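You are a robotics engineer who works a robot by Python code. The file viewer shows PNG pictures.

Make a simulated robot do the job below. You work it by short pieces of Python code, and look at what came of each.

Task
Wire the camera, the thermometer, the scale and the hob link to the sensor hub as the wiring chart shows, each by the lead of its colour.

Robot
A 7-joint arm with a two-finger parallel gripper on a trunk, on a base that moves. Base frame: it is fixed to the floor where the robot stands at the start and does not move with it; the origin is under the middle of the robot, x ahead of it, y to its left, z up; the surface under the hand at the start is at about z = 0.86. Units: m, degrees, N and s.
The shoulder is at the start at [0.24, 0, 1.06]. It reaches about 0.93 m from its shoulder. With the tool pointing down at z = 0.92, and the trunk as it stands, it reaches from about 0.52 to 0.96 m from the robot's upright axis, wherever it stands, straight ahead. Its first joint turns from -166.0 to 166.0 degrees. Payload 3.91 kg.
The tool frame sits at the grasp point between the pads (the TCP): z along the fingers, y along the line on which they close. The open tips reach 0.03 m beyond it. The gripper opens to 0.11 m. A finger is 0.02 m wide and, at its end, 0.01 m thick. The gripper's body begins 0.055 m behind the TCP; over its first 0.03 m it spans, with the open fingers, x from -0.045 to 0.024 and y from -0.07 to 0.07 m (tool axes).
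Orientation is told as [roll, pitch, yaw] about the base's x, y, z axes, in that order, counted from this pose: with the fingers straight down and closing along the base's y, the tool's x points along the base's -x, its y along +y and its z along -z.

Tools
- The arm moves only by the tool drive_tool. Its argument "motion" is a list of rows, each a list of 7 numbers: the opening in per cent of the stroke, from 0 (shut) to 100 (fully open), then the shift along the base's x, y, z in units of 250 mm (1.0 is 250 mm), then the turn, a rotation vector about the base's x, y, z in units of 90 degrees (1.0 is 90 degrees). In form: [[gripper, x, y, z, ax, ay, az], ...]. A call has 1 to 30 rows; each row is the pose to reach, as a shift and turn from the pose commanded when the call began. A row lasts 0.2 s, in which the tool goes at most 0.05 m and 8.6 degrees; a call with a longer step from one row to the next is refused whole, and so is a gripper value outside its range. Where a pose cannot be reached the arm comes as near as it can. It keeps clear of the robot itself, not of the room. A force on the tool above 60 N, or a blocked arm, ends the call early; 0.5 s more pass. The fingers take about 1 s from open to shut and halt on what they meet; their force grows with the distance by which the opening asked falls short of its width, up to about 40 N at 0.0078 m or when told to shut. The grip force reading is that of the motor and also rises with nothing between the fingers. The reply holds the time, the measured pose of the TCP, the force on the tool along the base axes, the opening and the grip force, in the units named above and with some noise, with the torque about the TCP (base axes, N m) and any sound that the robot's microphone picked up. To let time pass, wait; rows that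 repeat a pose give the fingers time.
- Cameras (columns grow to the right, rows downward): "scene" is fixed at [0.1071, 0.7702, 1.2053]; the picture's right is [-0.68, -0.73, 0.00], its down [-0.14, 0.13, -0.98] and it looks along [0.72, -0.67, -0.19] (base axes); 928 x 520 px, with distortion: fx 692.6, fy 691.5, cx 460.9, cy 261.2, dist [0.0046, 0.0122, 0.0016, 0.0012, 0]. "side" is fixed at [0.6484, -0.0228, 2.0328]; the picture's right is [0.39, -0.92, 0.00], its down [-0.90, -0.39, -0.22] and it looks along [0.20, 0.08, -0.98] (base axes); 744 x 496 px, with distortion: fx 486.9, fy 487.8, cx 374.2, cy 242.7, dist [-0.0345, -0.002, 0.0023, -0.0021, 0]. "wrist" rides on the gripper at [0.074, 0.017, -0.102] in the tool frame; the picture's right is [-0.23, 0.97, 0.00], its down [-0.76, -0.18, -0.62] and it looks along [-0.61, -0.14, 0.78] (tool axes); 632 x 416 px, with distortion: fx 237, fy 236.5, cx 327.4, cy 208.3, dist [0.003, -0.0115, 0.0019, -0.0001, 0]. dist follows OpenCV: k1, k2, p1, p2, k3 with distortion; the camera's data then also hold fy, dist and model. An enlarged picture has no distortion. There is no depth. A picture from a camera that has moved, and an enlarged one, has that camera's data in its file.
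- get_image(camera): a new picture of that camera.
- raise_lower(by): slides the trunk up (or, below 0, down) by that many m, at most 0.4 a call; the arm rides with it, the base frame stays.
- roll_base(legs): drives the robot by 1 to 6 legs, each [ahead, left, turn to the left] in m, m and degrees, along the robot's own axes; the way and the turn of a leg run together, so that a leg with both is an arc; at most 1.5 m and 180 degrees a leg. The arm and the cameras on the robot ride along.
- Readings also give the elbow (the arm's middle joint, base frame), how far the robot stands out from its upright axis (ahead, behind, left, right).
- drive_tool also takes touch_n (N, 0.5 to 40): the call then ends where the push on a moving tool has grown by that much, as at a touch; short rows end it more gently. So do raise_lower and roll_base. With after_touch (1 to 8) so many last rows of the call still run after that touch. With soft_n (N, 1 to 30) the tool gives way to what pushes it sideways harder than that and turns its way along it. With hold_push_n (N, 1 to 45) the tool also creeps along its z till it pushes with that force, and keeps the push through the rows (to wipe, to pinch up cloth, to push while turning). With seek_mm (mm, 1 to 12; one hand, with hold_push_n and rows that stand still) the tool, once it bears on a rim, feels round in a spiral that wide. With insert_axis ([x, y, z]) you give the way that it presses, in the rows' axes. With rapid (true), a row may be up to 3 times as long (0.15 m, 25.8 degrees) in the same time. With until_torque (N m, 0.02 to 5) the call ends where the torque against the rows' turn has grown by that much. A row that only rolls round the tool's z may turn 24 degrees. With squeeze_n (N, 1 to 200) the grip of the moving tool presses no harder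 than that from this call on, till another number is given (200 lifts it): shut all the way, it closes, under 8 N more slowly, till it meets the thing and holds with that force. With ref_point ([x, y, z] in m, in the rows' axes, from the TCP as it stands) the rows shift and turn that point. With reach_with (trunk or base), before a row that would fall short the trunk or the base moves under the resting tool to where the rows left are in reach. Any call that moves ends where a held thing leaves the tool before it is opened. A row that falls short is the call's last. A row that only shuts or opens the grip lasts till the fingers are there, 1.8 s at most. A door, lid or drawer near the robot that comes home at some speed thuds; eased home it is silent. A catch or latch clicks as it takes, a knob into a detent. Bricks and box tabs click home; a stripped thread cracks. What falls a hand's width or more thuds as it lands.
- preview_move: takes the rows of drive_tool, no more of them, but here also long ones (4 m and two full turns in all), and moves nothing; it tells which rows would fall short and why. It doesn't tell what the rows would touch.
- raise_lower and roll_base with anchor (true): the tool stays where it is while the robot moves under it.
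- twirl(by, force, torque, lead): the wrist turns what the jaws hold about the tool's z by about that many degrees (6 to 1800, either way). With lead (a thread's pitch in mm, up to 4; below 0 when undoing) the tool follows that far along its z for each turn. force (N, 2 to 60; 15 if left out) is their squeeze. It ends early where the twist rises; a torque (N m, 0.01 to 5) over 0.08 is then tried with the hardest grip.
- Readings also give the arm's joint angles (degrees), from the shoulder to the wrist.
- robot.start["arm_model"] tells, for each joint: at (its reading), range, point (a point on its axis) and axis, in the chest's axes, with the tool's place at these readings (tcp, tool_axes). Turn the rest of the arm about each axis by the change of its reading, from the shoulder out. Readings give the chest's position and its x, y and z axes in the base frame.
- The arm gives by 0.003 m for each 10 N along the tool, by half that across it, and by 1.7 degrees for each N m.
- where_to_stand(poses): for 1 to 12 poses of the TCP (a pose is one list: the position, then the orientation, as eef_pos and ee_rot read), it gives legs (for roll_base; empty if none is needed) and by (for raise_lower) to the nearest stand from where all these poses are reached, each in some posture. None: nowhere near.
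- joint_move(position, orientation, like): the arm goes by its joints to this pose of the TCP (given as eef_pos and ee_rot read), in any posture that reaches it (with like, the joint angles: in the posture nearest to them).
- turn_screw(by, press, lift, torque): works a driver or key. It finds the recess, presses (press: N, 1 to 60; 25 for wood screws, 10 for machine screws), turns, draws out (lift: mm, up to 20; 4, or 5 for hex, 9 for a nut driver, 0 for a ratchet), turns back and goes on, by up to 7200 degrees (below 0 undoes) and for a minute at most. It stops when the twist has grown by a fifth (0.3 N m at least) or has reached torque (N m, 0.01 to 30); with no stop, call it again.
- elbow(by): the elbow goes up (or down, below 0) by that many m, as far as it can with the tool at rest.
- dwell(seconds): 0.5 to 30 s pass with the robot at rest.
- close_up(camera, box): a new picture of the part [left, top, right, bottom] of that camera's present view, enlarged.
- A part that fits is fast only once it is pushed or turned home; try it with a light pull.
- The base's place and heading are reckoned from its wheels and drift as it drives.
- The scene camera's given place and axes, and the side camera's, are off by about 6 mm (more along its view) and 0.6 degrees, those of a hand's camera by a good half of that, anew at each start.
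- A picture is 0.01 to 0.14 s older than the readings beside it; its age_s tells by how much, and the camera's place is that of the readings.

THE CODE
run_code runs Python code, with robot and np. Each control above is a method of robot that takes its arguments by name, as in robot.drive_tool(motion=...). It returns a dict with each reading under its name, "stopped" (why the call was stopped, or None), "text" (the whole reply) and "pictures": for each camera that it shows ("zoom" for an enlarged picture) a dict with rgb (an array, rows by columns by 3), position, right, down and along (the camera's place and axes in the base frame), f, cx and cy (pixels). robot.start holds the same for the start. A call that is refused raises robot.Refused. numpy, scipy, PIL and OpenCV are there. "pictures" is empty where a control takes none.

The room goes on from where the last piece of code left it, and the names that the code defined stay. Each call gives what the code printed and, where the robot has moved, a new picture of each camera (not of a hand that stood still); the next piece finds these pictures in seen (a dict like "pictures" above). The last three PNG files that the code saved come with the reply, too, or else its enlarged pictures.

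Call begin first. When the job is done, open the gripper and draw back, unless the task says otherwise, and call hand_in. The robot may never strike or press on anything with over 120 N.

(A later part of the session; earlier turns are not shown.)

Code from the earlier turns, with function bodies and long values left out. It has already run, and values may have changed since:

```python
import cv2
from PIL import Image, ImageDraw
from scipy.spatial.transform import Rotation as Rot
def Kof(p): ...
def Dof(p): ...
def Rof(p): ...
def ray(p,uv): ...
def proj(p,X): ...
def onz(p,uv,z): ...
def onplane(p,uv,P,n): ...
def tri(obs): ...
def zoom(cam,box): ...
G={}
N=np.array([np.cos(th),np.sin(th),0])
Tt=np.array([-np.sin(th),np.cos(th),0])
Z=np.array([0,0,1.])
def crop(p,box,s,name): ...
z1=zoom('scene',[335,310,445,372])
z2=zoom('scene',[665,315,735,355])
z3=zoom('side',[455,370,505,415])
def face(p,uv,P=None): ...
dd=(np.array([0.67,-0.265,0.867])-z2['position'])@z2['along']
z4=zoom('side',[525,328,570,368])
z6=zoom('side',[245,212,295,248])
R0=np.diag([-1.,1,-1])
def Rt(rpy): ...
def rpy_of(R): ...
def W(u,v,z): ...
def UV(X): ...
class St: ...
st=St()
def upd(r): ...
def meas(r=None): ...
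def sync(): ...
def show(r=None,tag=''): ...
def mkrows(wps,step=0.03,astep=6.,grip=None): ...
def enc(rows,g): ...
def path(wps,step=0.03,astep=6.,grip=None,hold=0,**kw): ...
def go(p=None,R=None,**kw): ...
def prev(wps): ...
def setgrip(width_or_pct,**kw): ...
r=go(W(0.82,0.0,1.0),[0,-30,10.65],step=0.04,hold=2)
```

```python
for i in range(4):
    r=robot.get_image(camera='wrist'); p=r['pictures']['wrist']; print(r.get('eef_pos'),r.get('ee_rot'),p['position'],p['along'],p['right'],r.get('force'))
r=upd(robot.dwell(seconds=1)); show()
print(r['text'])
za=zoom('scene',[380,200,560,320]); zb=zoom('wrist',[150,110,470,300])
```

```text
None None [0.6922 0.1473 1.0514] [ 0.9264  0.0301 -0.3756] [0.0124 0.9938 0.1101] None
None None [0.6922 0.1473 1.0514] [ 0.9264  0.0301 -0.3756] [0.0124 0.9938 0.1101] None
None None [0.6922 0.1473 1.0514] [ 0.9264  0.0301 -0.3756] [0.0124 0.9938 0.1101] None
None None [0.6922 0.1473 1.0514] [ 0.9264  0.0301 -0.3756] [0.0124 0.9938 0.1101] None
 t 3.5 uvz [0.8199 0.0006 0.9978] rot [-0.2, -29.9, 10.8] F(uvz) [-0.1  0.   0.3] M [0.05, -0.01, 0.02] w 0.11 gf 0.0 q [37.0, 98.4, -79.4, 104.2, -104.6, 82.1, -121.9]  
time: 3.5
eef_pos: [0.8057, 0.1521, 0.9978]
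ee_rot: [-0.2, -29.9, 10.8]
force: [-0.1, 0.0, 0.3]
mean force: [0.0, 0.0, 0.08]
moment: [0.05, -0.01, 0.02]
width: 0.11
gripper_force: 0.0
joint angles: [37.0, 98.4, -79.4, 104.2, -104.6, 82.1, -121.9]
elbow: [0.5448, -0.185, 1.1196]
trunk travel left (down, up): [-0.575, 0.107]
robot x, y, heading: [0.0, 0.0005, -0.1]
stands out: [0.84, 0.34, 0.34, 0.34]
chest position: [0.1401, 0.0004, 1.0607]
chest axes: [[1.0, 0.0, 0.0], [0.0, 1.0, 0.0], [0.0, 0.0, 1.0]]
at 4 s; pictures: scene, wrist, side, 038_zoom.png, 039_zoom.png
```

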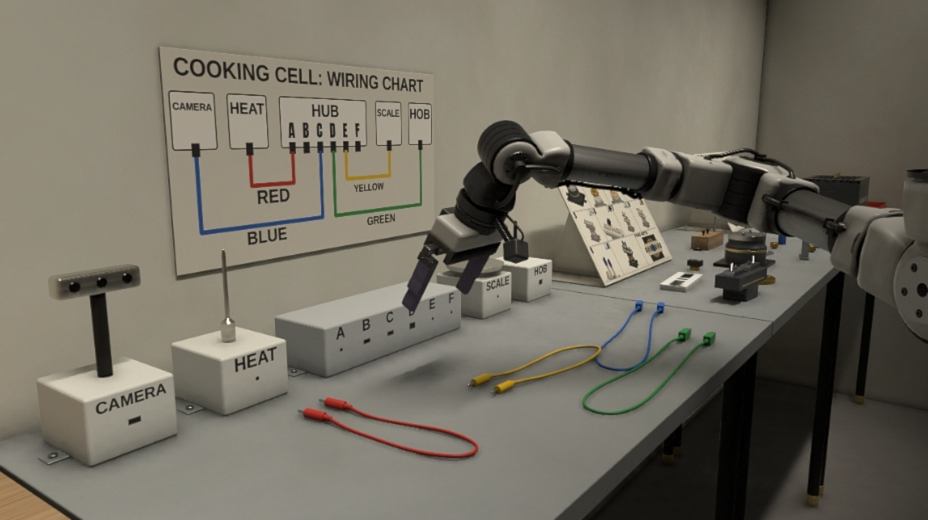

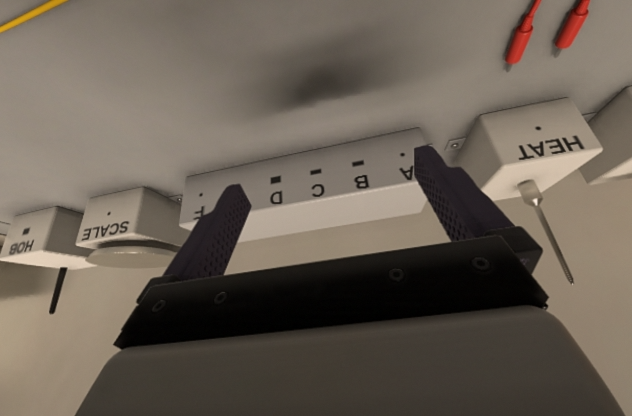

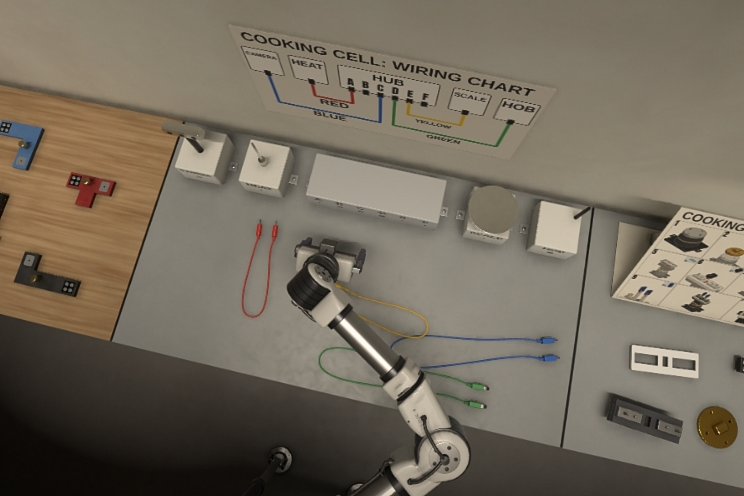

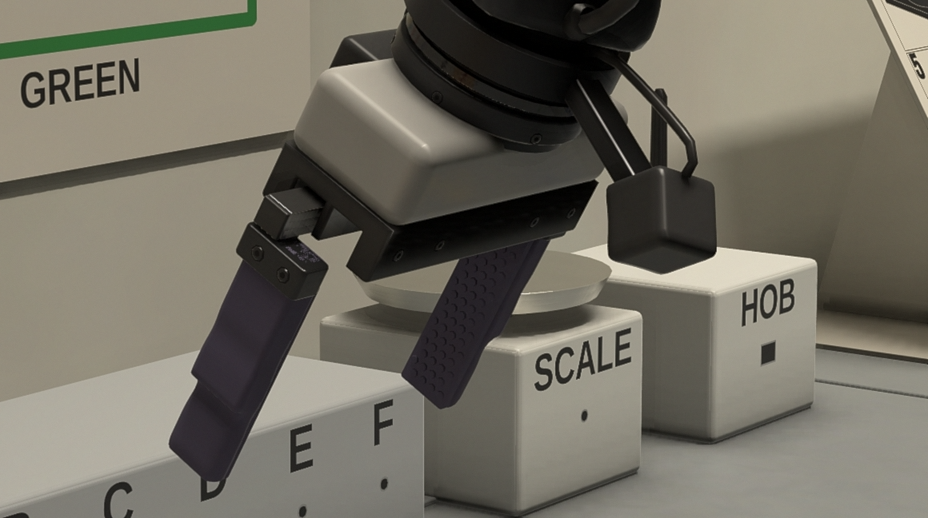

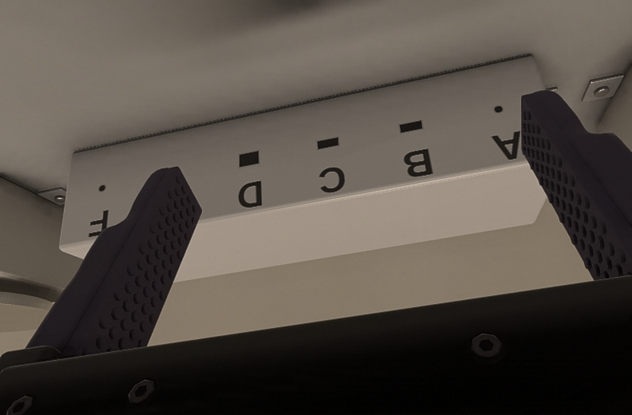

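```python
from scipy import ndimage as ndi
from scipy.optimize import least_squares
SZ={'A':(4.7,4.7),'E':(4.7,4.7),'F':(4.7,4.7),'heat':(4.7,4.7),'scale':(4.7,4.7),'B':(13.1,5.6),'C':(13.1,5.6),'cam':(13.1,5.6),'D':(13.1,9.1),'hob':(13.1,9.1)}
ROUND={'A','E','F','heat','scale'}
def zoom_at(cam,uv,mag=6):
    Wd,H={'wrist':(632,416),'scene':(928,520),'side':(744,496)}[cam]
    w,h=Wd/mag,H/mag
    l=int(np.clip(uv[0]-w/2,0,Wd-w-1));t=int(np.clip(uv[1]-h/2,0,H-h-1))
    return zoom(cam,[l,t,l+round(w),t+round(h)])
def pic(cam): return robot.get_image(camera=cam)['pictures'][cam]
def find_socket(z,k,X,projf=proj,maxd=45):
    w,h=np.array(SZ[k])/2000
    c=projf(z,np.array([X+a*w*Tt+b*h*Z for a,b in [(-1,-1),(1,-1),(1,1),(-1,1)]]))
    area=cv2.contourArea(c.astype('float32'))*(np.pi/4 if k in ROUND else 1); uv=c.mean(0)
    g=cv2.GaussianBlur(np.asarray(z['rgb']).astype('float32').mean(2),(0,0),0.8)
    H,Wd=g.shape
    if not(10<uv[0]<Wd-10 and 10<uv[1]<H-10): return None
    r=int(max(25,np.sqrt(area)*1.2)); sub=g[max(0,int(uv[1])-r):int(uv[1])+r,max(0,int(uv[0])-r):int(uv[0])+r]
    bg=np.percentile(sub,70); lo=np.percentile(g[max(0,int(uv[1])-r-30):int(uv[1])+r+30,max(0,int(uv[0])-r-30):int(uv[0])+r+30],0.3)
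    if bg-lo<20: return None
    lab,n=ndi.label(g<(bg+lo)/2); best=None
    for i,s in enumerate(ndi.find_objects(lab)):
        m=lab[s]==i+1; a=m.sum()
        if not(0.7*area<a<1.4*area): continue
        if s[0].start==0 or s[1].start==0 or s[0].stop==H or s[1].stop==Wd: continue
        yy,xx=np.nonzero(m); cc=np.array([xx.mean()+s[1].start,yy.mean()+s[0].start])
        hull=cv2.contourArea(cv2.convexHull(np.c_[xx,yy].astype('float32')))
        if a<0.95*hull: continue
        d=np.linalg.norm(cc-uv)
        if d<maxd and (best is None or d<best[0]): best=(d,cc,a/area)
    return best
def strip(z): return {a:b for a,b in z.items() if a!='rgb'}
OBS=[]
def collect(keys=SZ):
    r=upd(robot.dwell(seconds=0.5)); p=pic('wrist'); out=[]
    for k in keys:
        if (G[k]-p['position'])@p['along']<0.05 or np.linalg.norm(G[k]-p['position'])>0.42: continue
        uv=proj(p,G[k])
        if not(15<uv[0]<617 and 15<uv[1]<300): continue
        z=zoom_at('wrist',uv); b=find_socket(z,k,G[k],maxd=60)
        if b: OBS.append((k,strip(z),b[1],meas(r),len(POSES))); out.append((k,np.round(b[1]-proj(z,G[k]),1).tolist(),round(b[2],2)))
    POSES.append((meas(r),strip(p))); print(UV(r['eef_pos']),r['ee_rot'],out)
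POSES=[]
collect()
for (u,v,z,ro,pi,ya) in [(0.87,0.0,0.95,0,-30,10.65),(0.86,-0.09,0.95,0,-35,10.65),(0.84,-0.05,0.97,0,-20,30),(0.84,0.05,0.97,0,-30,-10),(0.85,0.07,0.97,15,-25,10),(0.87,0.14,0.96,0,-30,10.65),(0.85,0.2,0.97,-15,-25,10),(0.87,0.29,0.96,0,-30,10.65),(0.83,0.2,0.97,0,-42,10.65),(0.86,0.1,1.0,0,-12,10.65)]:
    r=go(W(u,v,z),[ro,pi,ya],step=0.03,hold=1)
    if r['stopped']: break
    collect()
show()
```

```text
[0.8199 0.0006 0.9978] [-0.2, -29.9, 10.8] [('A', [37.1, 37.7], np.float64(0.93)), ('F', [48.6, 27.8], np.float64(0.95)), ('heat', [24.1, 43.9], np.float64(0.98)), ('B', [41.5, 36.4], np.float64(1.03)), ('C', [43.7, 33.2], np.float64(1.04)), ('D', [45.8, 31.2], np.float64(0.99))]
[ 0.8708 -0.0011  0.9492] [-0.1, -29.9, 10.8] [('heat', [38.8, 42.1], np.float64(0.99))]
[ 0.8614 -0.0906  0.9506] [-0.1, -35.0, 10.7] []
[ 0.8398 -0.0482  0.9708] [0.2, -20.0, 30.1] [('A', [32.7, 39.4], np.float64(0.91)), ('heat', [16.2, 38.6], np.float64(1.01)), ('B', [40.4, 40.8], np.float64(1.02))]
[0.8426 0.0492 0.9693] [0.0, -29.9, -10.3] [('A', [42.2, 21.6], np.float64(0.96)), ('E', [-6.3, -16.7], np.float64(0.78)), ('heat', [43.4, 30.0], np.float64(1.0)), ('B', [40.5, 19.7], np.float64(1.07)), ('C', [37.0, 16.7], np.float64(1.07)), ('D', [34.2, 14.7], np.float64(1.03))]
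[0.8506 0.0701 0.9702] [15.3, -24.8, 10.1] [('A', [44.8, 24.2], np.float64(0.92)), ('heat', [22.9, 33.1], np.float64(0.97)), ('B', [53.5, 21.5], np.float64(1.01)), ('cam', [2.1, 37.7], np.float64(1.04))]
[0.8701 0.1411 0.9592] [0.2, -29.7, 10.5] [('cam', [15.4, 49.9], np.float64(1.03))]
[0.8485 0.2004 0.9693] [-14.8, -25.0, 9.9] [('A', [33.0, 31.8], np.float64(0.98)), ('heat', [34.0, 41.4], np.float64(1.0)), ('C', [31.4, 26.6], np.float64(1.07)), ('D', [30.6, 24.6], np.float64(1.03))]
[0.8719 0.2892 0.959 ] [0.1, -30.0, 10.7] [('B', [53.7, 25.2], np.float64(1.05)), ('C', [52.3, 20.4], np.float64(1.05))]
[0.8306 0.2001 0.9691] [0.0, -41.8, 10.8] [('A', [46.2, 24.5], np.float64(0.93)), ('heat', [35.3, 32.2], np.float64(0.98)), ('B', [49.2, 23.6], np.float64(1.03)), ('C', [51.3, 20.3], np.float64(1.03)), ('cam', [17.0, 41.1], np.float64(1.03)), ('D', [52.2, 17.6], np.float64(1.0))]
[0.8596 0.1002 0.9992] [0.3, -12.0, 10.7] [('A', [38.3, 23.2], np.float64(0.95)), ('E', [40.4, 16.8], np.float64(0.99)), ('F', [38.3, 15.0], np.float64(1.0)), ('heat', [31.4, 30.1], np.float64(1.02)), ('B', [40.0, 21.8], np.float64(1.06)), ('D', [41.1, 17.4], np.float64(1.01))]
 t 22.7 uvz [0.8596 0.1002 0.9992] rot [0.3, -12.0, 10.7] F(uvz) [ 0.  -0.3 -0.8] M [0.0, 0.0, 0.0] w 0.11 gf 0.1 q [13.7, 100.9, -83.1, 74.7, -90.3, 91.7, -129.3]
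at 23 s; pictures: scene, wrist, side, 145_zoom.png, 146_zoom.png, 147_zoom.png
```

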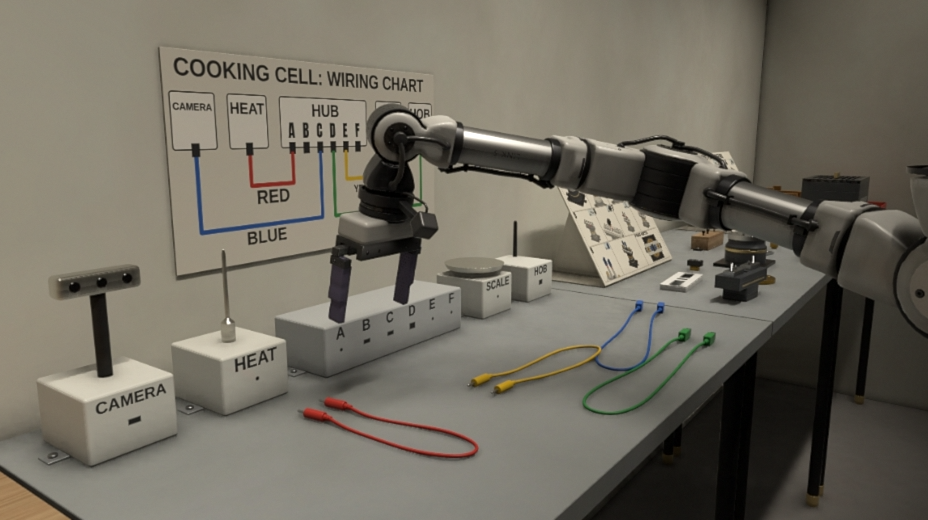

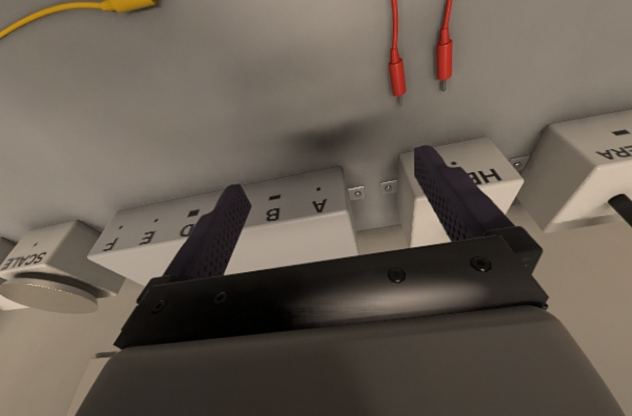

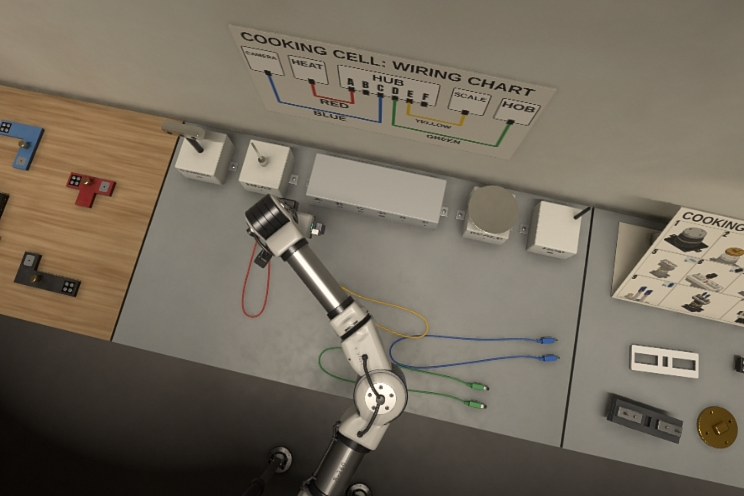

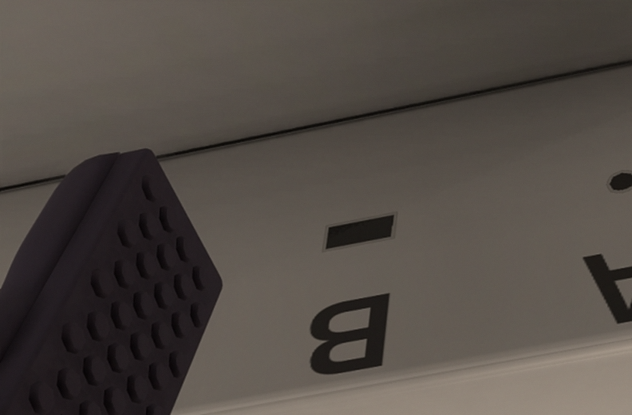

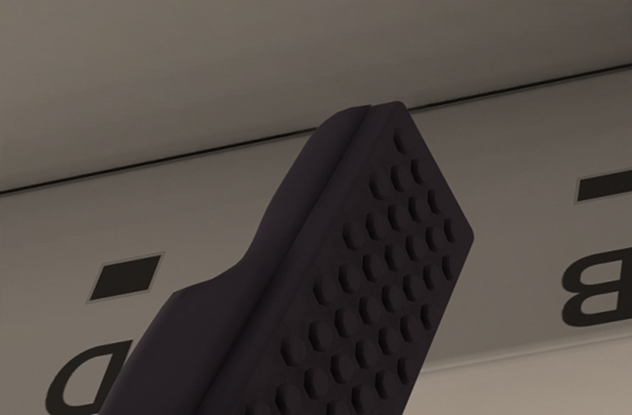

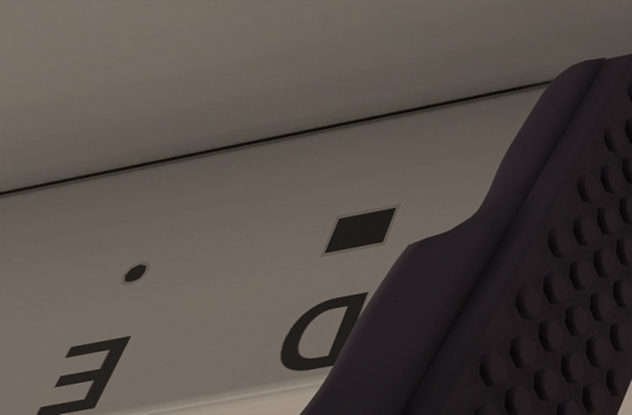

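```python
KEYS=['cam','heat','A','B','C','D','E','F','scale','hob']
V0={k:UV(G[k])[1] for k in KEYS}
def corr(p,c):
    q=dict(p); R=Rof(p); q['position']=np.array(p['position'])+R@c[:3]; R2=R@Rot.from_rotvec(c[3:6]).as_matrix()
    q['right'],q['down'],q['along']=R2[:,0],R2[:,1],R2[:,2]; return q
def sockets(x):
    u0,da,z0=x[6:9]; return {k:W(u0+da*x[9+i],x[9+i],z0) for i,k in enumerate(KEYS)}
def res(x):
    S=sockets(x); out=[]
    for k,z,uv,_,_ in OBS:
        q=corr(z,x[:6]); d=(S[k]-q['position'])@q['along']
        out+=list((proj(q,S[k])-uv)/z['f']*d/0.0003)
    out+=list(x[:3]/0.004)+list(x[3:6]/0.007)
    out+=[(x[9+i]-x[11]-(V0[k]-V0['A']))/0.004 for i,k in enumerate(KEYS)]
    return np.array(out)
x0=np.r_[np.zeros(6),0.949,0,0.894,[V0[k] for k in KEYS]]
s=least_squares(res,x0,loss='soft_l1',x_scale=0.001); X=s.x
print(X[:3]*1000,np.degrees(X[3:6]),X[6],np.degrees(X[7]),X[8],X[9:])
rr=res(X)[:2*len(OBS)].reshape(-1,2)*0.3
for o,e in zip(OBS,rr): print(o[0],o[4],np.round(e,2),end='; ')
print(np.sqrt(np.diag(np.linalg.inv(s.jac.T@s.jac)))*1000)
for (pp,RR),p in POSES[:4]: print((p['position']-pp)@RR, Rot.from_matrix(RR.T@Rof(p)).as_rotvec(degrees=True))
```

```text
[ 3.6206 -1.6049 -3.4364] [ 0.5245 -0.1919 -0.2939] 0.9493349828533014 0.24911863026209924 0.8968995519519583 [ 0.3822  0.2224  0.0774  0.0256 -0.0263 -0.0784 -0.1315 -0.1831 -0.3319 -0.4946]
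A 0 [ 0.05 -1.18]; F 0 [-0.88 -1.46]; heat 0 [ 0.08 -0.97]; B 0 [ 0.08 -1.33]; C 0 [ 0.09 -1.43]; D 0 [-0.08 -1.58]; heat 1 [-1.93  0.24]; A 3 [-0.31 -0.12]; heat 3 [-0.29  0.31]; B 3 [-0.16 -0.34]; A 4 [-0.03  0.14]; E 4 [7.48 7.77]; heat 4 [ 0.22 -0.01]; B 4 [-0.11  0.19]; C 4 [-0.16  0.2 ]; D 4 [-0.39  0.31]; A 5 [ 0.06 -0.78]; heat 5 [ 0.67 -0.54]; B 5 [-0.06 -0.89]; cam 5 [ 1.11 -0.12]; cam 6 [-0.34 -0.29]; A 7 [-0.08  0.1 ]; heat 7 [-0.21  0.  ]; C 7 [0.24 0.19]; D 7 [0.19 0.14]; B 8 [-0.57 -1.11]; C 8 [-0.54 -1.11]; A 9 [-0.01  0.29]; heat 9 [0.01 0.33]; B 9 [0.15 0.16]; C 9 [0.08 0.07]; cam 9 [-0.01  0.5 ]; D 9 [-0.08  0.08]; A 10 [0.25 0.54]; E 10 [-0.13  0.16]; F 10 [0.36 0.02]; heat 10 [0.12 0.79]; B 10 [0.46 0.42]; D 10 [0.66 0.15]; [0.565  0.9645 0.4702 2.4184 1.2983 0.9629 0.379  1.9757 0.5184 0.6435 0.6344 0.6472 0.6327 0.6665 0.6593 0.6707 0.8276 4.052  4.052 ]
[ 0.0707  0.0162 -0.1025] [-27.4219 -34.5556  98.7771]
[ 0.0724  0.0188 -0.1027] [-27.3882 -34.6276  98.7428]
[ 0.0716  0.0175 -0.1007] [-27.308  -34.5041  98.8223]
[ 0.0725  0.0156 -0.1021] [-27.3649 -34.5986  98.7278]
at 23 s; pictures: none, as the robot has not moved
```

```python
OBS=[o for o in OBS if not(o[0]=='E' and o[4]==4)]
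CMD=[(0.82,0,1.0,0,-30,10.65),(0.87,0.0,0.95,0,-30,10.65),(0.86,-0.09,0.95,0,-35,10.65),(0.84,-0.05,0.97,0,-20,30),(0.84,0.05,0.97,0,-30,-10),(0.85,0.07,0.97,15,-25,10),(0.87,0.14,0.96,0,-30,10.65),(0.85,0.2,0.97,-15,-25,10),(0.87,0.29,0.96,0,-30,10.65),(0.83,0.2,0.97,0,-42,10.65),(0.86,0.1,1.0,0,-12,10.65)]
mp=[];mr=[]
for ((pp,RR),p),c in zip(POSES,CMD):
    pc,Rc=W(*c[:3]),Rt(c[3:])
    a=(p['position']-pp)@RR; b=(p['position']-pc)@Rc
    mp.append(a);mr.append(RR.T@Rof(p))
    print(np.round(a*1000,1),np.round(b*1000,1),np.round(Rot.from_matrix(RR.T@Rof(p)).as_rotvec(degrees=True),2),np.round(Rot.from_matrix(Rc.T@Rof(p)).as_rotvec(degrees=True),2))
MP=np.mean(mp,0);MR=Rot.from_matrix(mr).mean().as_matrix()
def withpose(z,pp,RR):
    q=dict(z);q['position']=pp+RR@MP;R2=RR@MR;q['right'],q['down'],q['along']=R2.T;return q
OB0=list(OBS)
for name in ['given','eef','cmd']:
    OBS=[(k,z if name=='given' else withpose(z,*(m if name=='eef' else (W(*CMD[i][:3]),Rt(CMD[i][3:])))),uv,m,i) for k,z,uv,m,i in OB0]
    s=least_squares(res,x0,x_scale=0.001); X=s.x
    print(name,X[:3]*1000,np.degrees(X[3:6]),X[6],np.degrees(X[7]),X[8],X[9:]); rr=res(X)[:2*len(OBS)].reshape(-1,2)*0.3; print('rms',np.sqrt((rr**2).mean(0)))
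OBS=OB0
```

```text
[  70.7   16.2 -102.5] [  71.7   16.8 -100.8] [-27.42 -34.56  98.78] [-27.28 -34.55  98.62]
[  72.4   18.8 -102.7] [  72.    17.5 -101.7] [-27.39 -34.63  98.74] [-27.31 -34.53  98.62]
[  71.6   17.5 -100.7] [  70.1   17.1 -100.3] [-27.31 -34.5   98.82] [-27.27 -34.55  98.76]
[  72.5   15.6 -102.1] [  71.9   16.8 -102.8] [-27.36 -34.6   98.73] [-27.55 -34.37  98.73]
[  73.7   17.7 -101. ] [ 71.4  18.5 -99.1] [-27.52 -34.43  98.77] [-27.27 -34.57  98.97]
[ 71.4  15.6 -99.9] [  70.4   15.  -100.2] [-27.41 -34.73  98.63] [-27.47 -34.27  98.75]
[  71.6   17.4 -100.6] [  71.4   18.4 -100.3] [-27.42 -34.58  98.72] [-27.22 -34.31  98.93]
[  71.5   16.4 -101.4] [  73.2   16.7 -101.6] [-27.46 -34.54  98.76] [-27.53 -34.42  98.9 ]
[  71.2   16.8 -102.3] [  70.2   15.7 -100.5] [-27.38 -34.35  98.85] [-27.48 -34.23  98.86]
[ 72.3  17.3 -99.9] [ 72.1  17.1 -99.1] [-27.45 -34.61  98.72] [-27.37 -34.35  98.68]
[  71.6   16.6 -102.6] [  72.2   16.1 -101.9] [-27.29 -34.55  98.74] [-27.52 -34.28  98.81]
given [ 3.338  -1.6607 -3.7522] [ 0.5736 -0.1278 -0.3451] 0.9493071856477339 0.0432281471664635 0.8969456617279192 [ 0.3815  0.2225  0.0775  0.0256 -0.0263 -0.0786 -0.1316 -0.1834 -0.3318 -0.4945]
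rms [0.4521 0.6126]
eef [-1.4728 -4.1681 -6.4985] [ 0.158  -0.0332 -0.2297] 0.9454883656577994 0.20635403259714724 0.8970913335581505 [ 0.3791  0.2188  0.0741  0.0222 -0.0299 -0.0819 -0.1335 -0.1852 -0.3353 -0.498 ]
rms [0.4959 0.5231]
cmd [ 1.9494 -4.8929 -4.9248] [ 0.195   0.2694 -0.2173] 0.9477363567053181 -0.04486531780121677 0.8971165298892034 [ 0.3824  0.2235  0.0782  0.0261 -0.0254 -0.0773 -0.1298 -0.1814 -0.3311 -0.4938]
rms [0.7704 0.6294]
at 23 s; pictures: none, as the robot has not moved
```

```python
s=least_squares(res,x0,x_scale=0.001); X=s.x; CW=X[:6].copy(); SK=sockets(X)
r=go(W(0.80,0.12,0.98),[0,-10,10.65],hold=1); show()
f1=zoom_at('wrist',(238,200)); f2=zoom_at('wrist',(425,160)); w1=r['width']
r=setgrip(20); show(); r=upd(robot.dwell(seconds=0.5)); w2=r['width']
f3=zoom_at('wrist',(325,180))
for n,f in [('f1',f1),('f2',f2),('f3',f3)]: Image.fromarray(f['rgb']).resize((1264,830),Image.BICUBIC).point(lambda v:min(255,int(v*1.7))).save(n+'.png')
print(w1,w2)
```

```text
t 23.8 uvz [0.802  0.1201 0.9787] rot [-0.1, -9.9, 10.7] F(uvz) [-0.1 -0.3 -0.8] M [-0.01, -0.03, 0.0] w 0.11 gf 0.1 q [16.7, 100.1, -83.2, 87.8, -88.8, 92.4, -119.3]  
 t 25.4 uvz [0.8019 0.1201 0.9788] rot [-0.1, -9.9, 10.8] F(uvz) [-0.7 -0.8 -0.5] M [0.01, 0.01, -0.02] w 0.0223 gf 0.0 q [16.7, 100.1, -83.2, 87.8, -88.7, 92.4, -119.3]  
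0.11 0.0223
at 26 s; pictures: scene, wrist, side, f1.png, f2.png, f3.png
```

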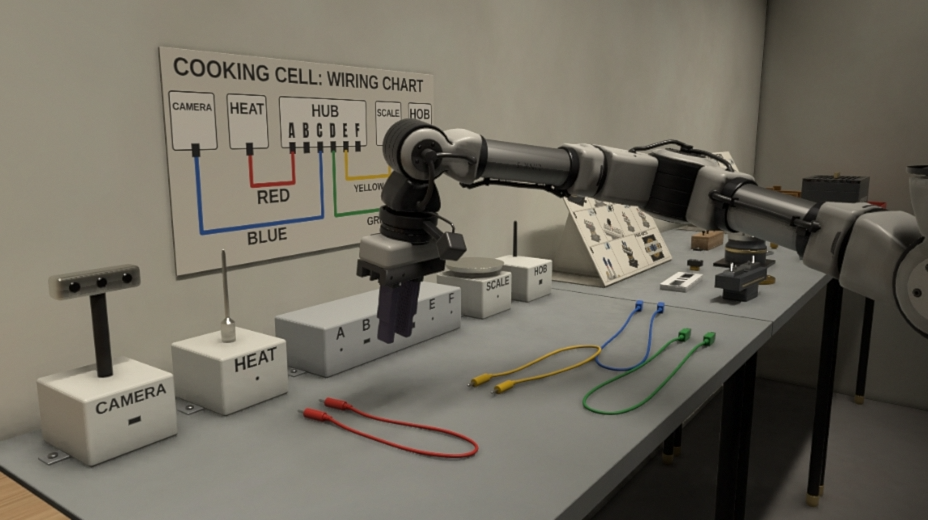

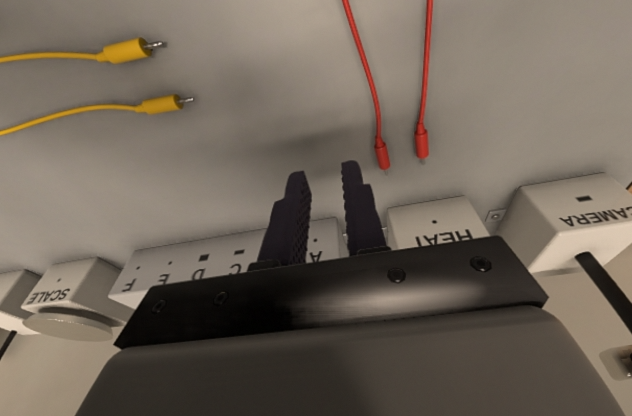

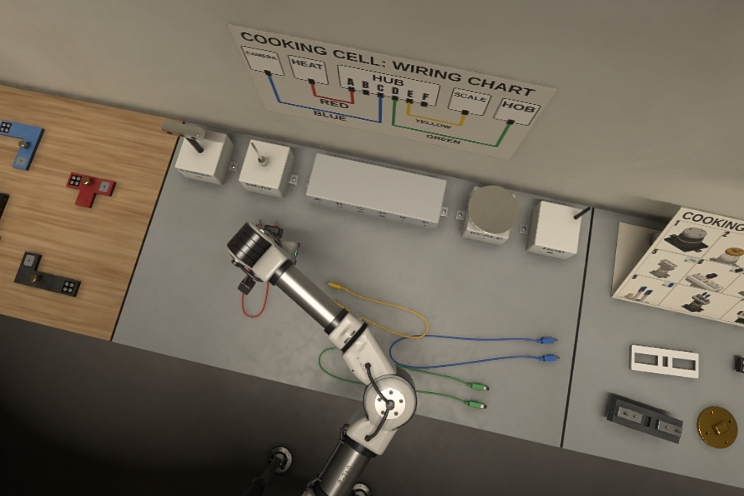

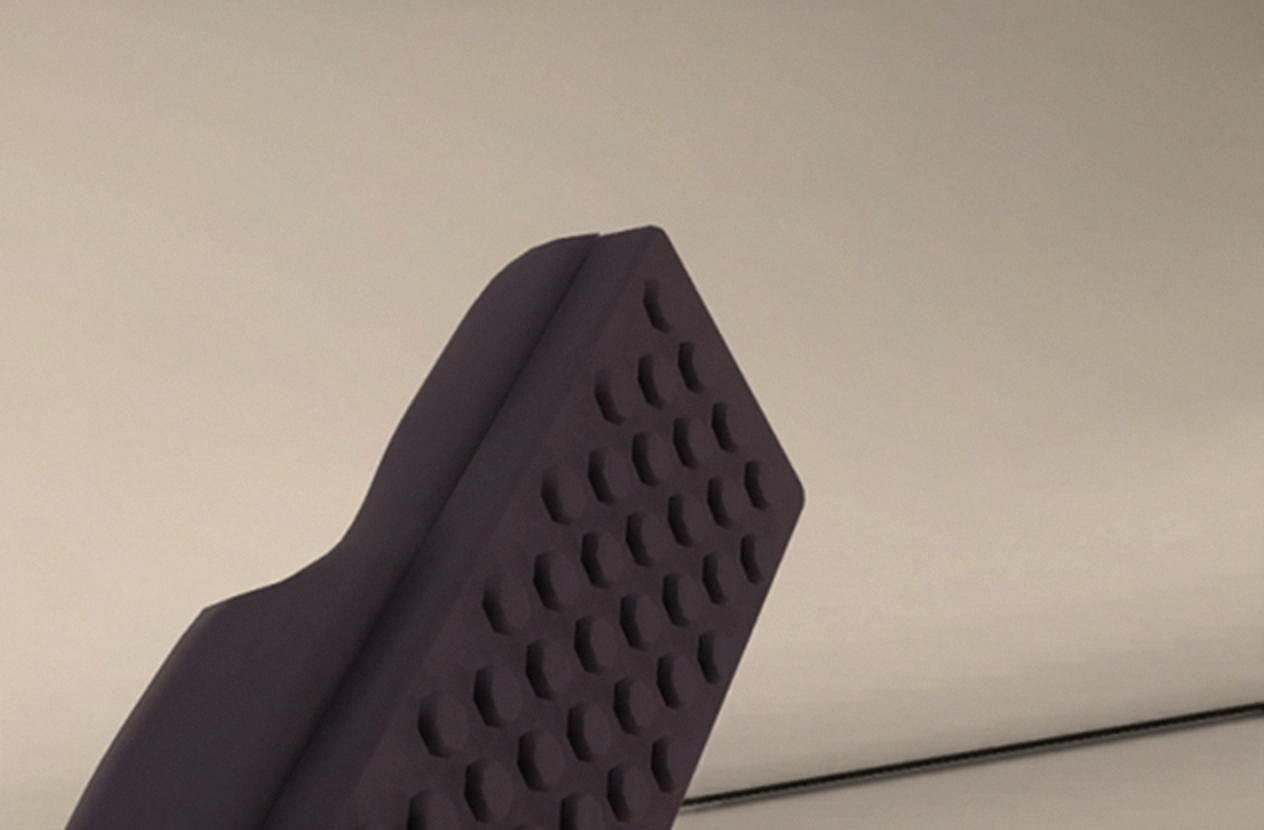

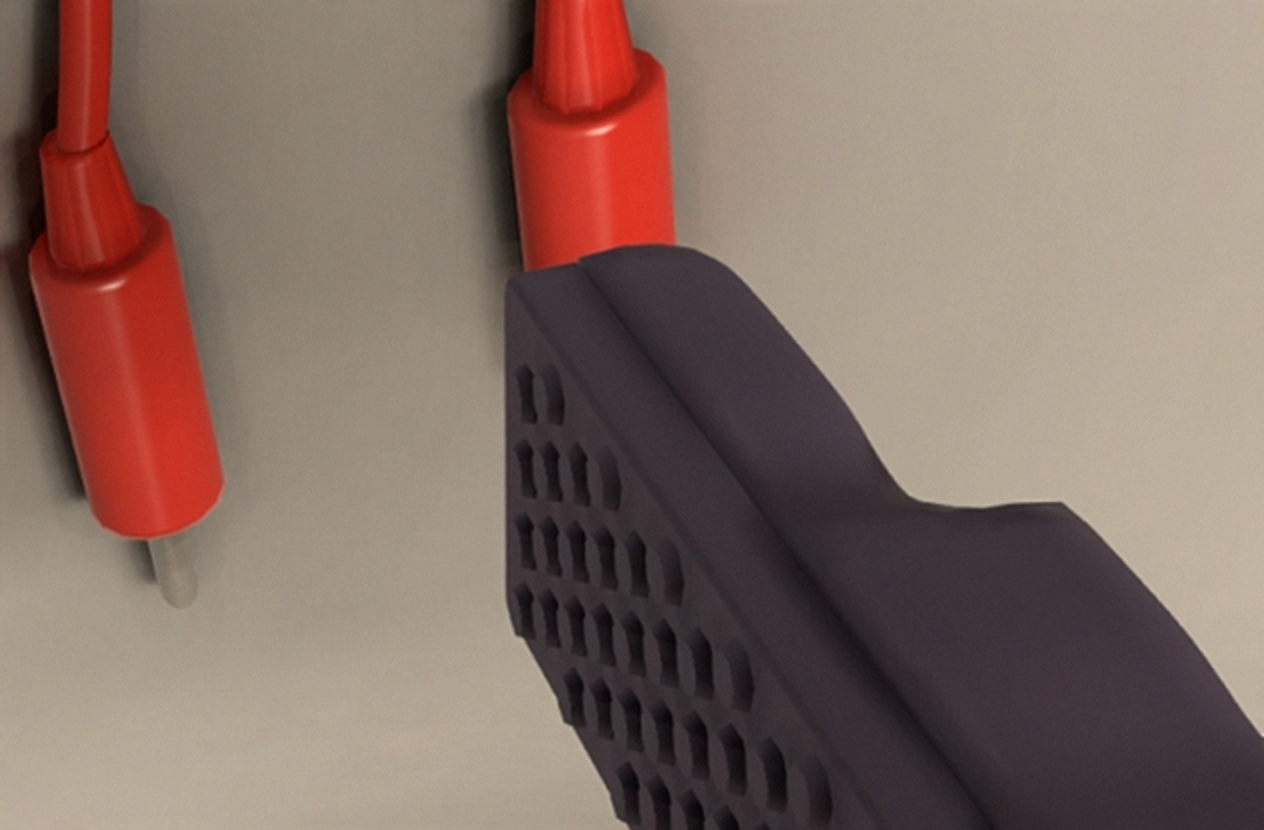

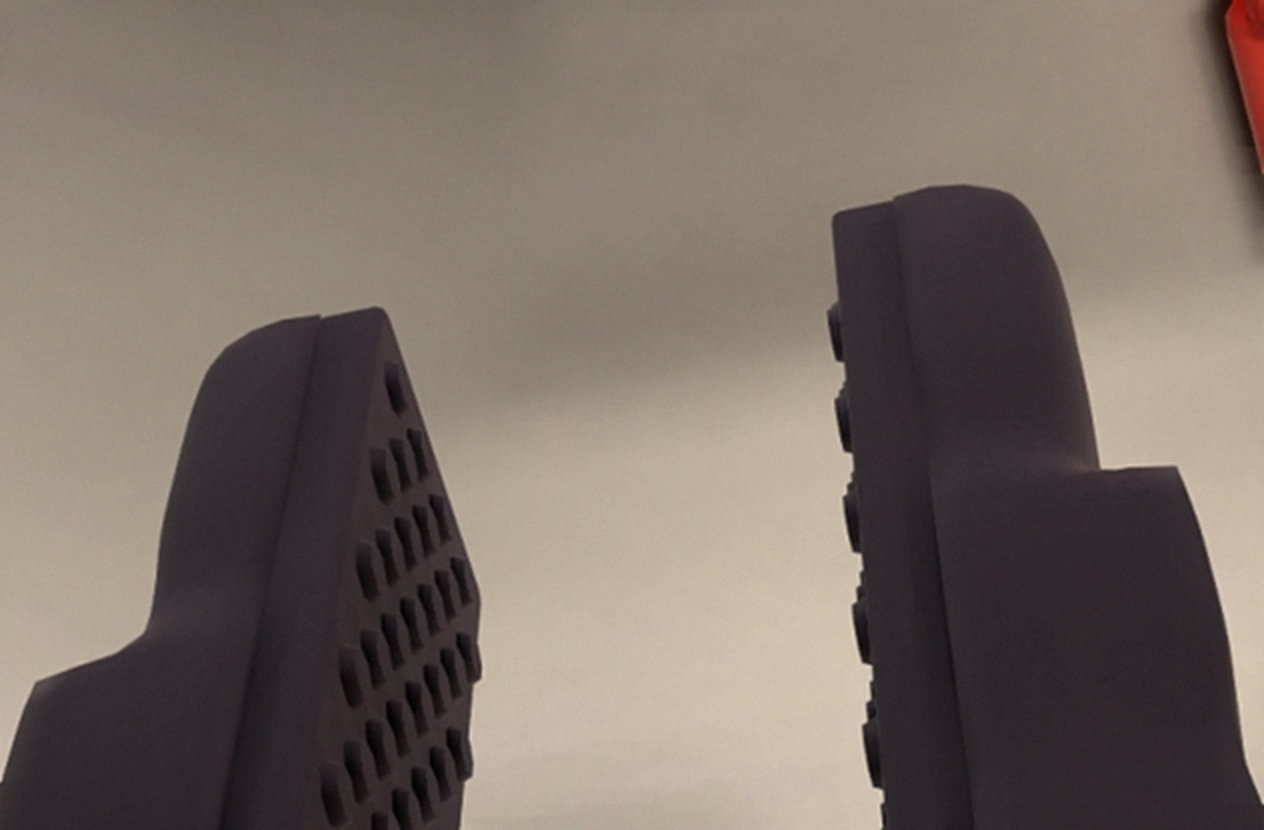

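```python
MPc=MP+MR@CW[:3]; MRc=MR@Rot.from_rotvec(CW[3:]).as_matrix(); print(MPc)
def intool(z,shift=np.zeros(3)):
    q=dict(z); q['position']=MPc+shift; q['right'],q['down'],q['along']=MRc.T; return q
h=lambda a:(a[0]/2-0.25,a[1]/2-0.25)
Y=np.array([0,1.,0])
for n,obs in {'Lrear':[(f1,(662,226),-w1/2),(f3,(383,307),-w2/2)],'Lfront':[(f1,(806,498),-w1/2),(f3,(481,600),-w2/2)],'Rrear':[(f2,(506,278),w1/2),(f3,(832,211),w2/2)],'Lseam':[(f1,(599,235),-w1/2),(f3,(321,317),-w2/2)],'Rseam':[(f2,(579,261),w1/2),(f3,(893,199),w2/2)]}.items():
    print(n,tri([(intool(z,-Y*y),h(uv)) for z,uv,y in obs]))
```

```text
[ 0.0746  0.021  -0.1033]
Lrear (array([0.0066, 0.0003, 0.0295]), [0.0001, 0.0001])
Lfront (array([-0.0123,  0.0006,  0.029 ]), [0.0001, 0.0001])
Rrear (array([0.0069, 0.0022, 0.0294]), [0.0001, 0.0001])
Lseam (array([ 0.0073, -0.0028,  0.0286]), [0.0, 0.0])
Rseam (array([0.0075, 0.0055, 0.0284]), [0.0, 0.0])
at 26 s; pictures: none, as the robot has not moved
```

```python
MPh=MPc-np.array([-0.0028,0.0013,-0.0004])
def hand(z,m=None):
    "wrist picture placed by the TCP reading and the finger-tied mount"
    pp,RR=m if m is not None else meas()
    q=dict(z); q['position']=pp+RR@MPh; q['right'],q['down'],q['along']=(RR@MRc).T; return q
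def intool(z):
    q=dict(z); q['position']=MPh; q['right'],q['down'],q['along']=MRc.T; return q
for a,b,n in [((189,245),(254,251),'dia'),((231,169),(211,322),'L'),((241,98),(233,169),'pin'),((227,135),(247,137),'pin d'),((211,322),(202,382),'boot')]:
    print(n,np.linalg.norm(onz(z6,a,0.866)-onz(z6,b,0.866))*1000)
for a,b,n in [((385,125),(387,190),'w'),((309,158),(456,155),'L'),((457,153),(500,152),'tongueL'),((475,141),(475,165),'t')]:
    print(n,np.linalg.norm(onz(z4,a,0.874)-onz(z4,b,0.874))*1000)
tip=onz(hand(f2),h((179,590)),0.866); be=onz(hand(f2),h((78,140)),0.866); print(UV(tip),UV(be),np.linalg.norm(tip-be),np.degrees(np.arctan2(*(tip-be)[[1,0]])))
ZT=0.86
def grasp_pose(rear,yaw,al,clear,s=0.003):
    "rear: xy of the body's rear; the fingers' lowest corner goes s ahead of it, clear above the table"
    R=Rt([0,-al,yaw]); d=np.array([np.cos(np.radians(yaw)),np.sin(np.radians(yaw)),0])
    c=np.array([rear[0],rear[1],ZT+clear])+s*d
    return c-R@np.array([0.01,0,0.03]),R
d=(tip-be)/np.linalg.norm(tip-be); yaw=np.degrees(np.arctan2(d[1],d[0]))
p,R=grasp_pose(be+0.011*d,yaw,20,0.035)
r=go(p,R,grip=28,hold=2); show()
zz=hand(zoom_at('wrist',proj(hand(pic('wrist')),(tip+be)/2),4))
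```

```text
dia 11.664199055109343
L 28.10475250390245
pin 13.123069979057714
pin d 3.606449763344981
boot 10.962220052819985
w 12.05318759972375
L 27.82243171322251
tongueL 8.142561995858381
t 4.461571151486539
[0.8861 0.1728 0.866 ] [0.8372 0.1666 0.866 ] 0.04930213348727455 17.8132901995545
 t 27.1 uvz [0.8516 0.169  0.9253] rot [-0.3, -19.7, 17.8] F(uvz) [ 0.6  0.2 -0.1] M [-0.02, 0.03, 0.04] w 0.0305 gf 0.1 q [10.4, 96.2, -89.1, 82.9, -100.4, 80.5, -124.0]
at 27 s; pictures: scene, wrist, side, 158_zoom.png
```

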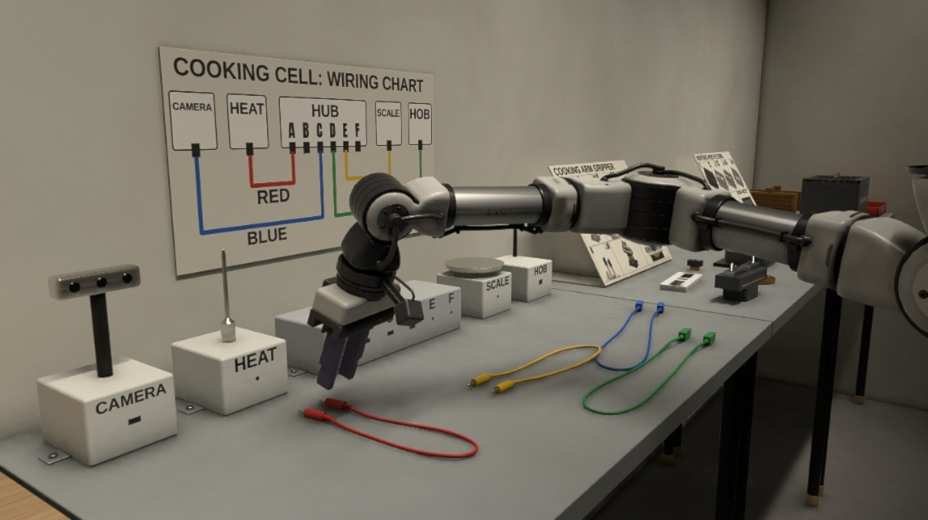

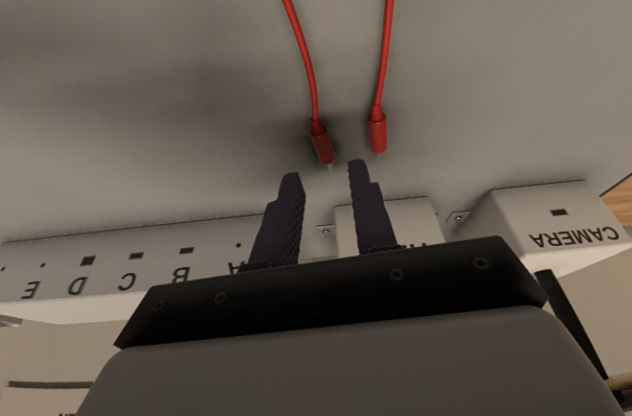

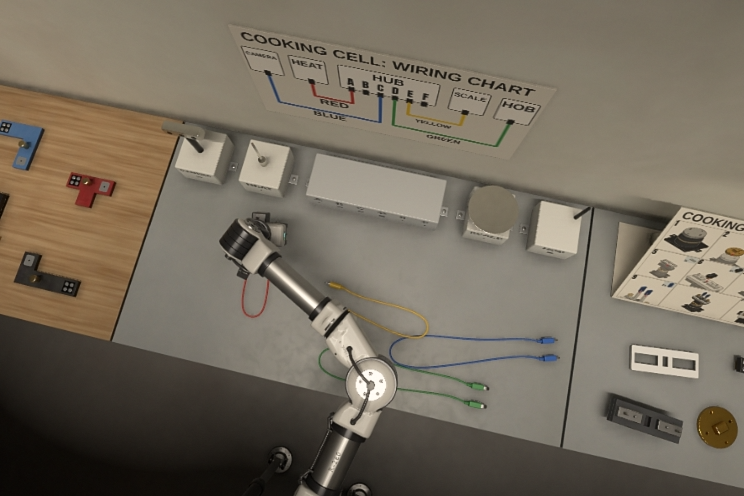

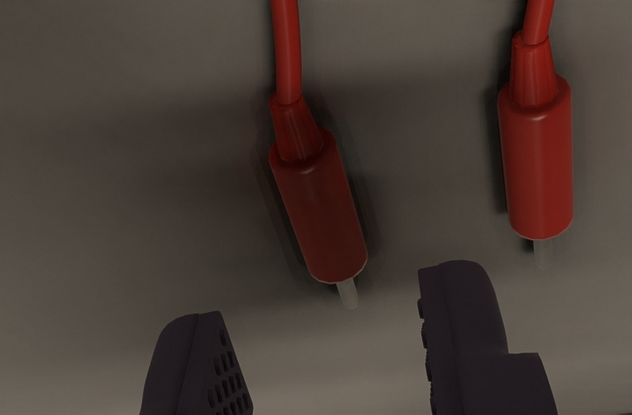

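```python
def ring(x,r,n=24): a=np.arange(n)*2*np.pi/n; return np.c_[np.full(n,x),r*np.cos(a),r*np.sin(a)]
def rbox(x0,x1,w,hh,r):
    out=[]
    sph=np.array([[np.cos(e)*np.cos(a),np.cos(e)*np.sin(a),np.sin(e)] for e in np.radians([0,30,60,90]) for a in np.radians([0,30,60,90])])
    for sx,xx in((-1,x0+r),(1,x1-r)):
        for sy in(-1,1):
            for sz in(-1,1): out.append(np.array([xx,sy*(w/2-r),sz*(hh/2-r)])+r*sph*[sx,sy,sz])
    return np.vstack(out)
BOOT=np.vstack([ring(0,0.0039),ring(-0.011,0.0029)])
def model(col):
    "plug frame: x forward from the body's rear, y across the wide side"
    if col in('red','yellow'):
        body=np.vstack([ring(0,0.0052),ring(0.0008,0.006),ring(0.0272,0.006),ring(0.028,0.0052)]); L=0.042
        pin=np.vstack([ring(0.028,0.00175),ring(L-0.0017,0.00175),ring(L-0.0005,0.0012),ring(L,0.0002)])
    else:
        body=rbox(0,0.028,0.016,0.012,0.0014); t=0.0045 if col=='blue' else 0.008; L=0.028+(0.009 if col=='blue' else 0.013)
        pin=np.array([[x,sy*0.006,sz*t/2*k] for x,k in((0.028,1),(L-0.002,1),(L,0.4)) for sy in(-1,1) for sz in(-1,1)])
    return body,BOOT,pin,L
def chroma(rgb,col):
    a=cv2.GaussianBlur(np.asarray(rgb).astype('float32'),(0,0),1.0); R_,G_,B_=a[...,0],a[...,1],a[...,2]; s=a.sum(2)+20
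    m={'red':(R_-G_)/s>0.17,'yellow':((G_-B_)/s>0.17)&(R_>G_),'blue':(B_-R_)/s>0.11,'green':(G_-np.maximum(R_,B_))/s>0.085}[col]
    fing=(B_>G_-0.5)&(R_>G_-1)&(s<260)&~m
    return m,ndi.binary_opening(fing,iterations=2)
def hulls(p,parts,P,Rp): return [cv2.convexHull(proj(p,P+v@Rp.T).astype('float32'))[:,0].astype(float) for v in parts]
def sdpoly(Hh,pts):
    a=Hh;b=np.roll(Hh,-1,0);e=b-a;L2=(e**2).sum(1)+1e-12
    d=pts[:,None]-a[None]; t=np.clip((d*e).sum(2)/L2,0,1); dist=np.linalg.norm(d-t[...,None]*e,axis=2).min(1)
    cr=e[None,:,0]*d[...,1]-e[None,:,1]*d[...,0]; ins=(cr>=0).all(1)|(cr<=0).all(1)
    return np.where(ins,-dist,dist)
def edgepts(p,col):
    m,f=chroma(p['rgb'],col); m=ndi.binary_fill_holes(ndi.binary_opening(m))
    e=m&~ndi.binary_erosion(m,border_value=1)&~ndi.binary_dilation(f,iterations=6)
    yy,xx=np.nonzero(e); return np.c_[xx,yy].astype(float)
def fitplug(views,col,posef,x0,prior=None,gates=(6,3,1.2,0.7),verbose=True):
    body,boot,pin,L=model(col); E=[edgepts(p,col) for p in views]; x=np.array(x0,float)
    for gate in gates:
        P,Rp=posef(x); sel=[];sc=[]
        for p,e in zip(views,E):
            k=((P+0.014*Rp[:,0]-p['position'])@p['along'])/p['f']*1000
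            hs=hulls(p,[body,boot],P,Rp); d=np.minimum(*[sdpoly(H_,e) for H_ in hs]) if len(e) else np.zeros(0)
            be=proj(p,P-0.012*Rp[:,0]); ok=(abs(d)*k<gate)&(np.linalg.norm(e-be,axis=1)*k>5)
            s_=e[ok]; sel.append(s_[::max(1,len(s_)//250)]); sc.append(k)
        def f(x):
            P,Rp=posef(x); o=[(np.minimum(*[sdpoly(H_,s_) for H_ in hulls(p,[body,boot],P,Rp)])+0.5)*k/0.2 for p,s_,k in zip(views,sel,sc) if len(s_)]
            if prior is not None: o.append((x-x0)/np.array(prior))
            return np.concatenate(o)
        def jac(x):
            f0=f(x); return np.array([(f(x+0.05*e)-f(x-0.05*e))/0.1 for e in np.eye(len(x))]).T
        s=least_squares(f,x,jac=jac,loss='soft_l1',max_nfev=25); x=s.x
    if verbose: print('fit',np.round(x,2),'n',[len(s_) for s_ in sel],'rms mm',round(float(np.sqrt(np.mean(f(x)**2))*0.2),2))
    return (x,)+tuple(posef(x))
def overlay(p,col,P,Rp,name,extra=(),s=2,gain=1.5):
    body,boot,pin,L=model(col)
    im=Image.fromarray(np.asarray(p['rgb'])).resize((p['rgb'].shape[1]*s,p['rgb'].shape[0]*s),Image.BICUBIC).point(lambda v:min(255,int(v*gain))); dr=ImageDraw.Draw(im)
    for H_ in hulls(p,[body,boot,pin],P,Rp):
        q=[tuple(v) for v in (H_+0.5)*s]; dr.line(q+q[:1],fill=(0,255,255),width=1)
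    for Xp in extra:
        u=(proj(p,Xp)+0.5)*s; dr.line([(u[0]-5,u[1]),(u[0]+5,u[1])],fill=(255,0,255)); dr.line([(u[0],u[1]-5),(u[0],u[1]+5)],fill=(255,0,255))
    im.save(name)
def Rplug(yaw,pitch=0,roll=0): return Rot.from_euler('xyz',[roll,pitch,yaw],degrees=True).as_matrix()
def on_table(P0,yaw,roll=0):
    return lambda x:(np.array(P0)+np.array([x[0],x[1],x[3] if len(x)>3 else 0])/1000,Rplug(yaw+x[2],0,roll))
P0=be+0.011*d
x,P,Rp=fitplug([zz],'red',on_table(P0,yaw),[0,0,0,0]); print(UV(P))
x,P,Rp=fitplug([zz,hand(f2,(np.array([0,0,0.]),np.eye(3)))][:1],'red',on_table(P0,yaw),[0,0,0]); print(UV(P))
overlay(zz,'red',P,Rp,'o.png')
```

```text
fit [-2.58 -0.12  0.53  1.89] n [388] rms mm 0.11
[0.8456 0.1683 0.8679]
fit [-0.77  0.15  0.55] n [385] rms mm 0.17
[0.8474 0.1683 0.866 ]
at 27 s; pictures: o.png
```

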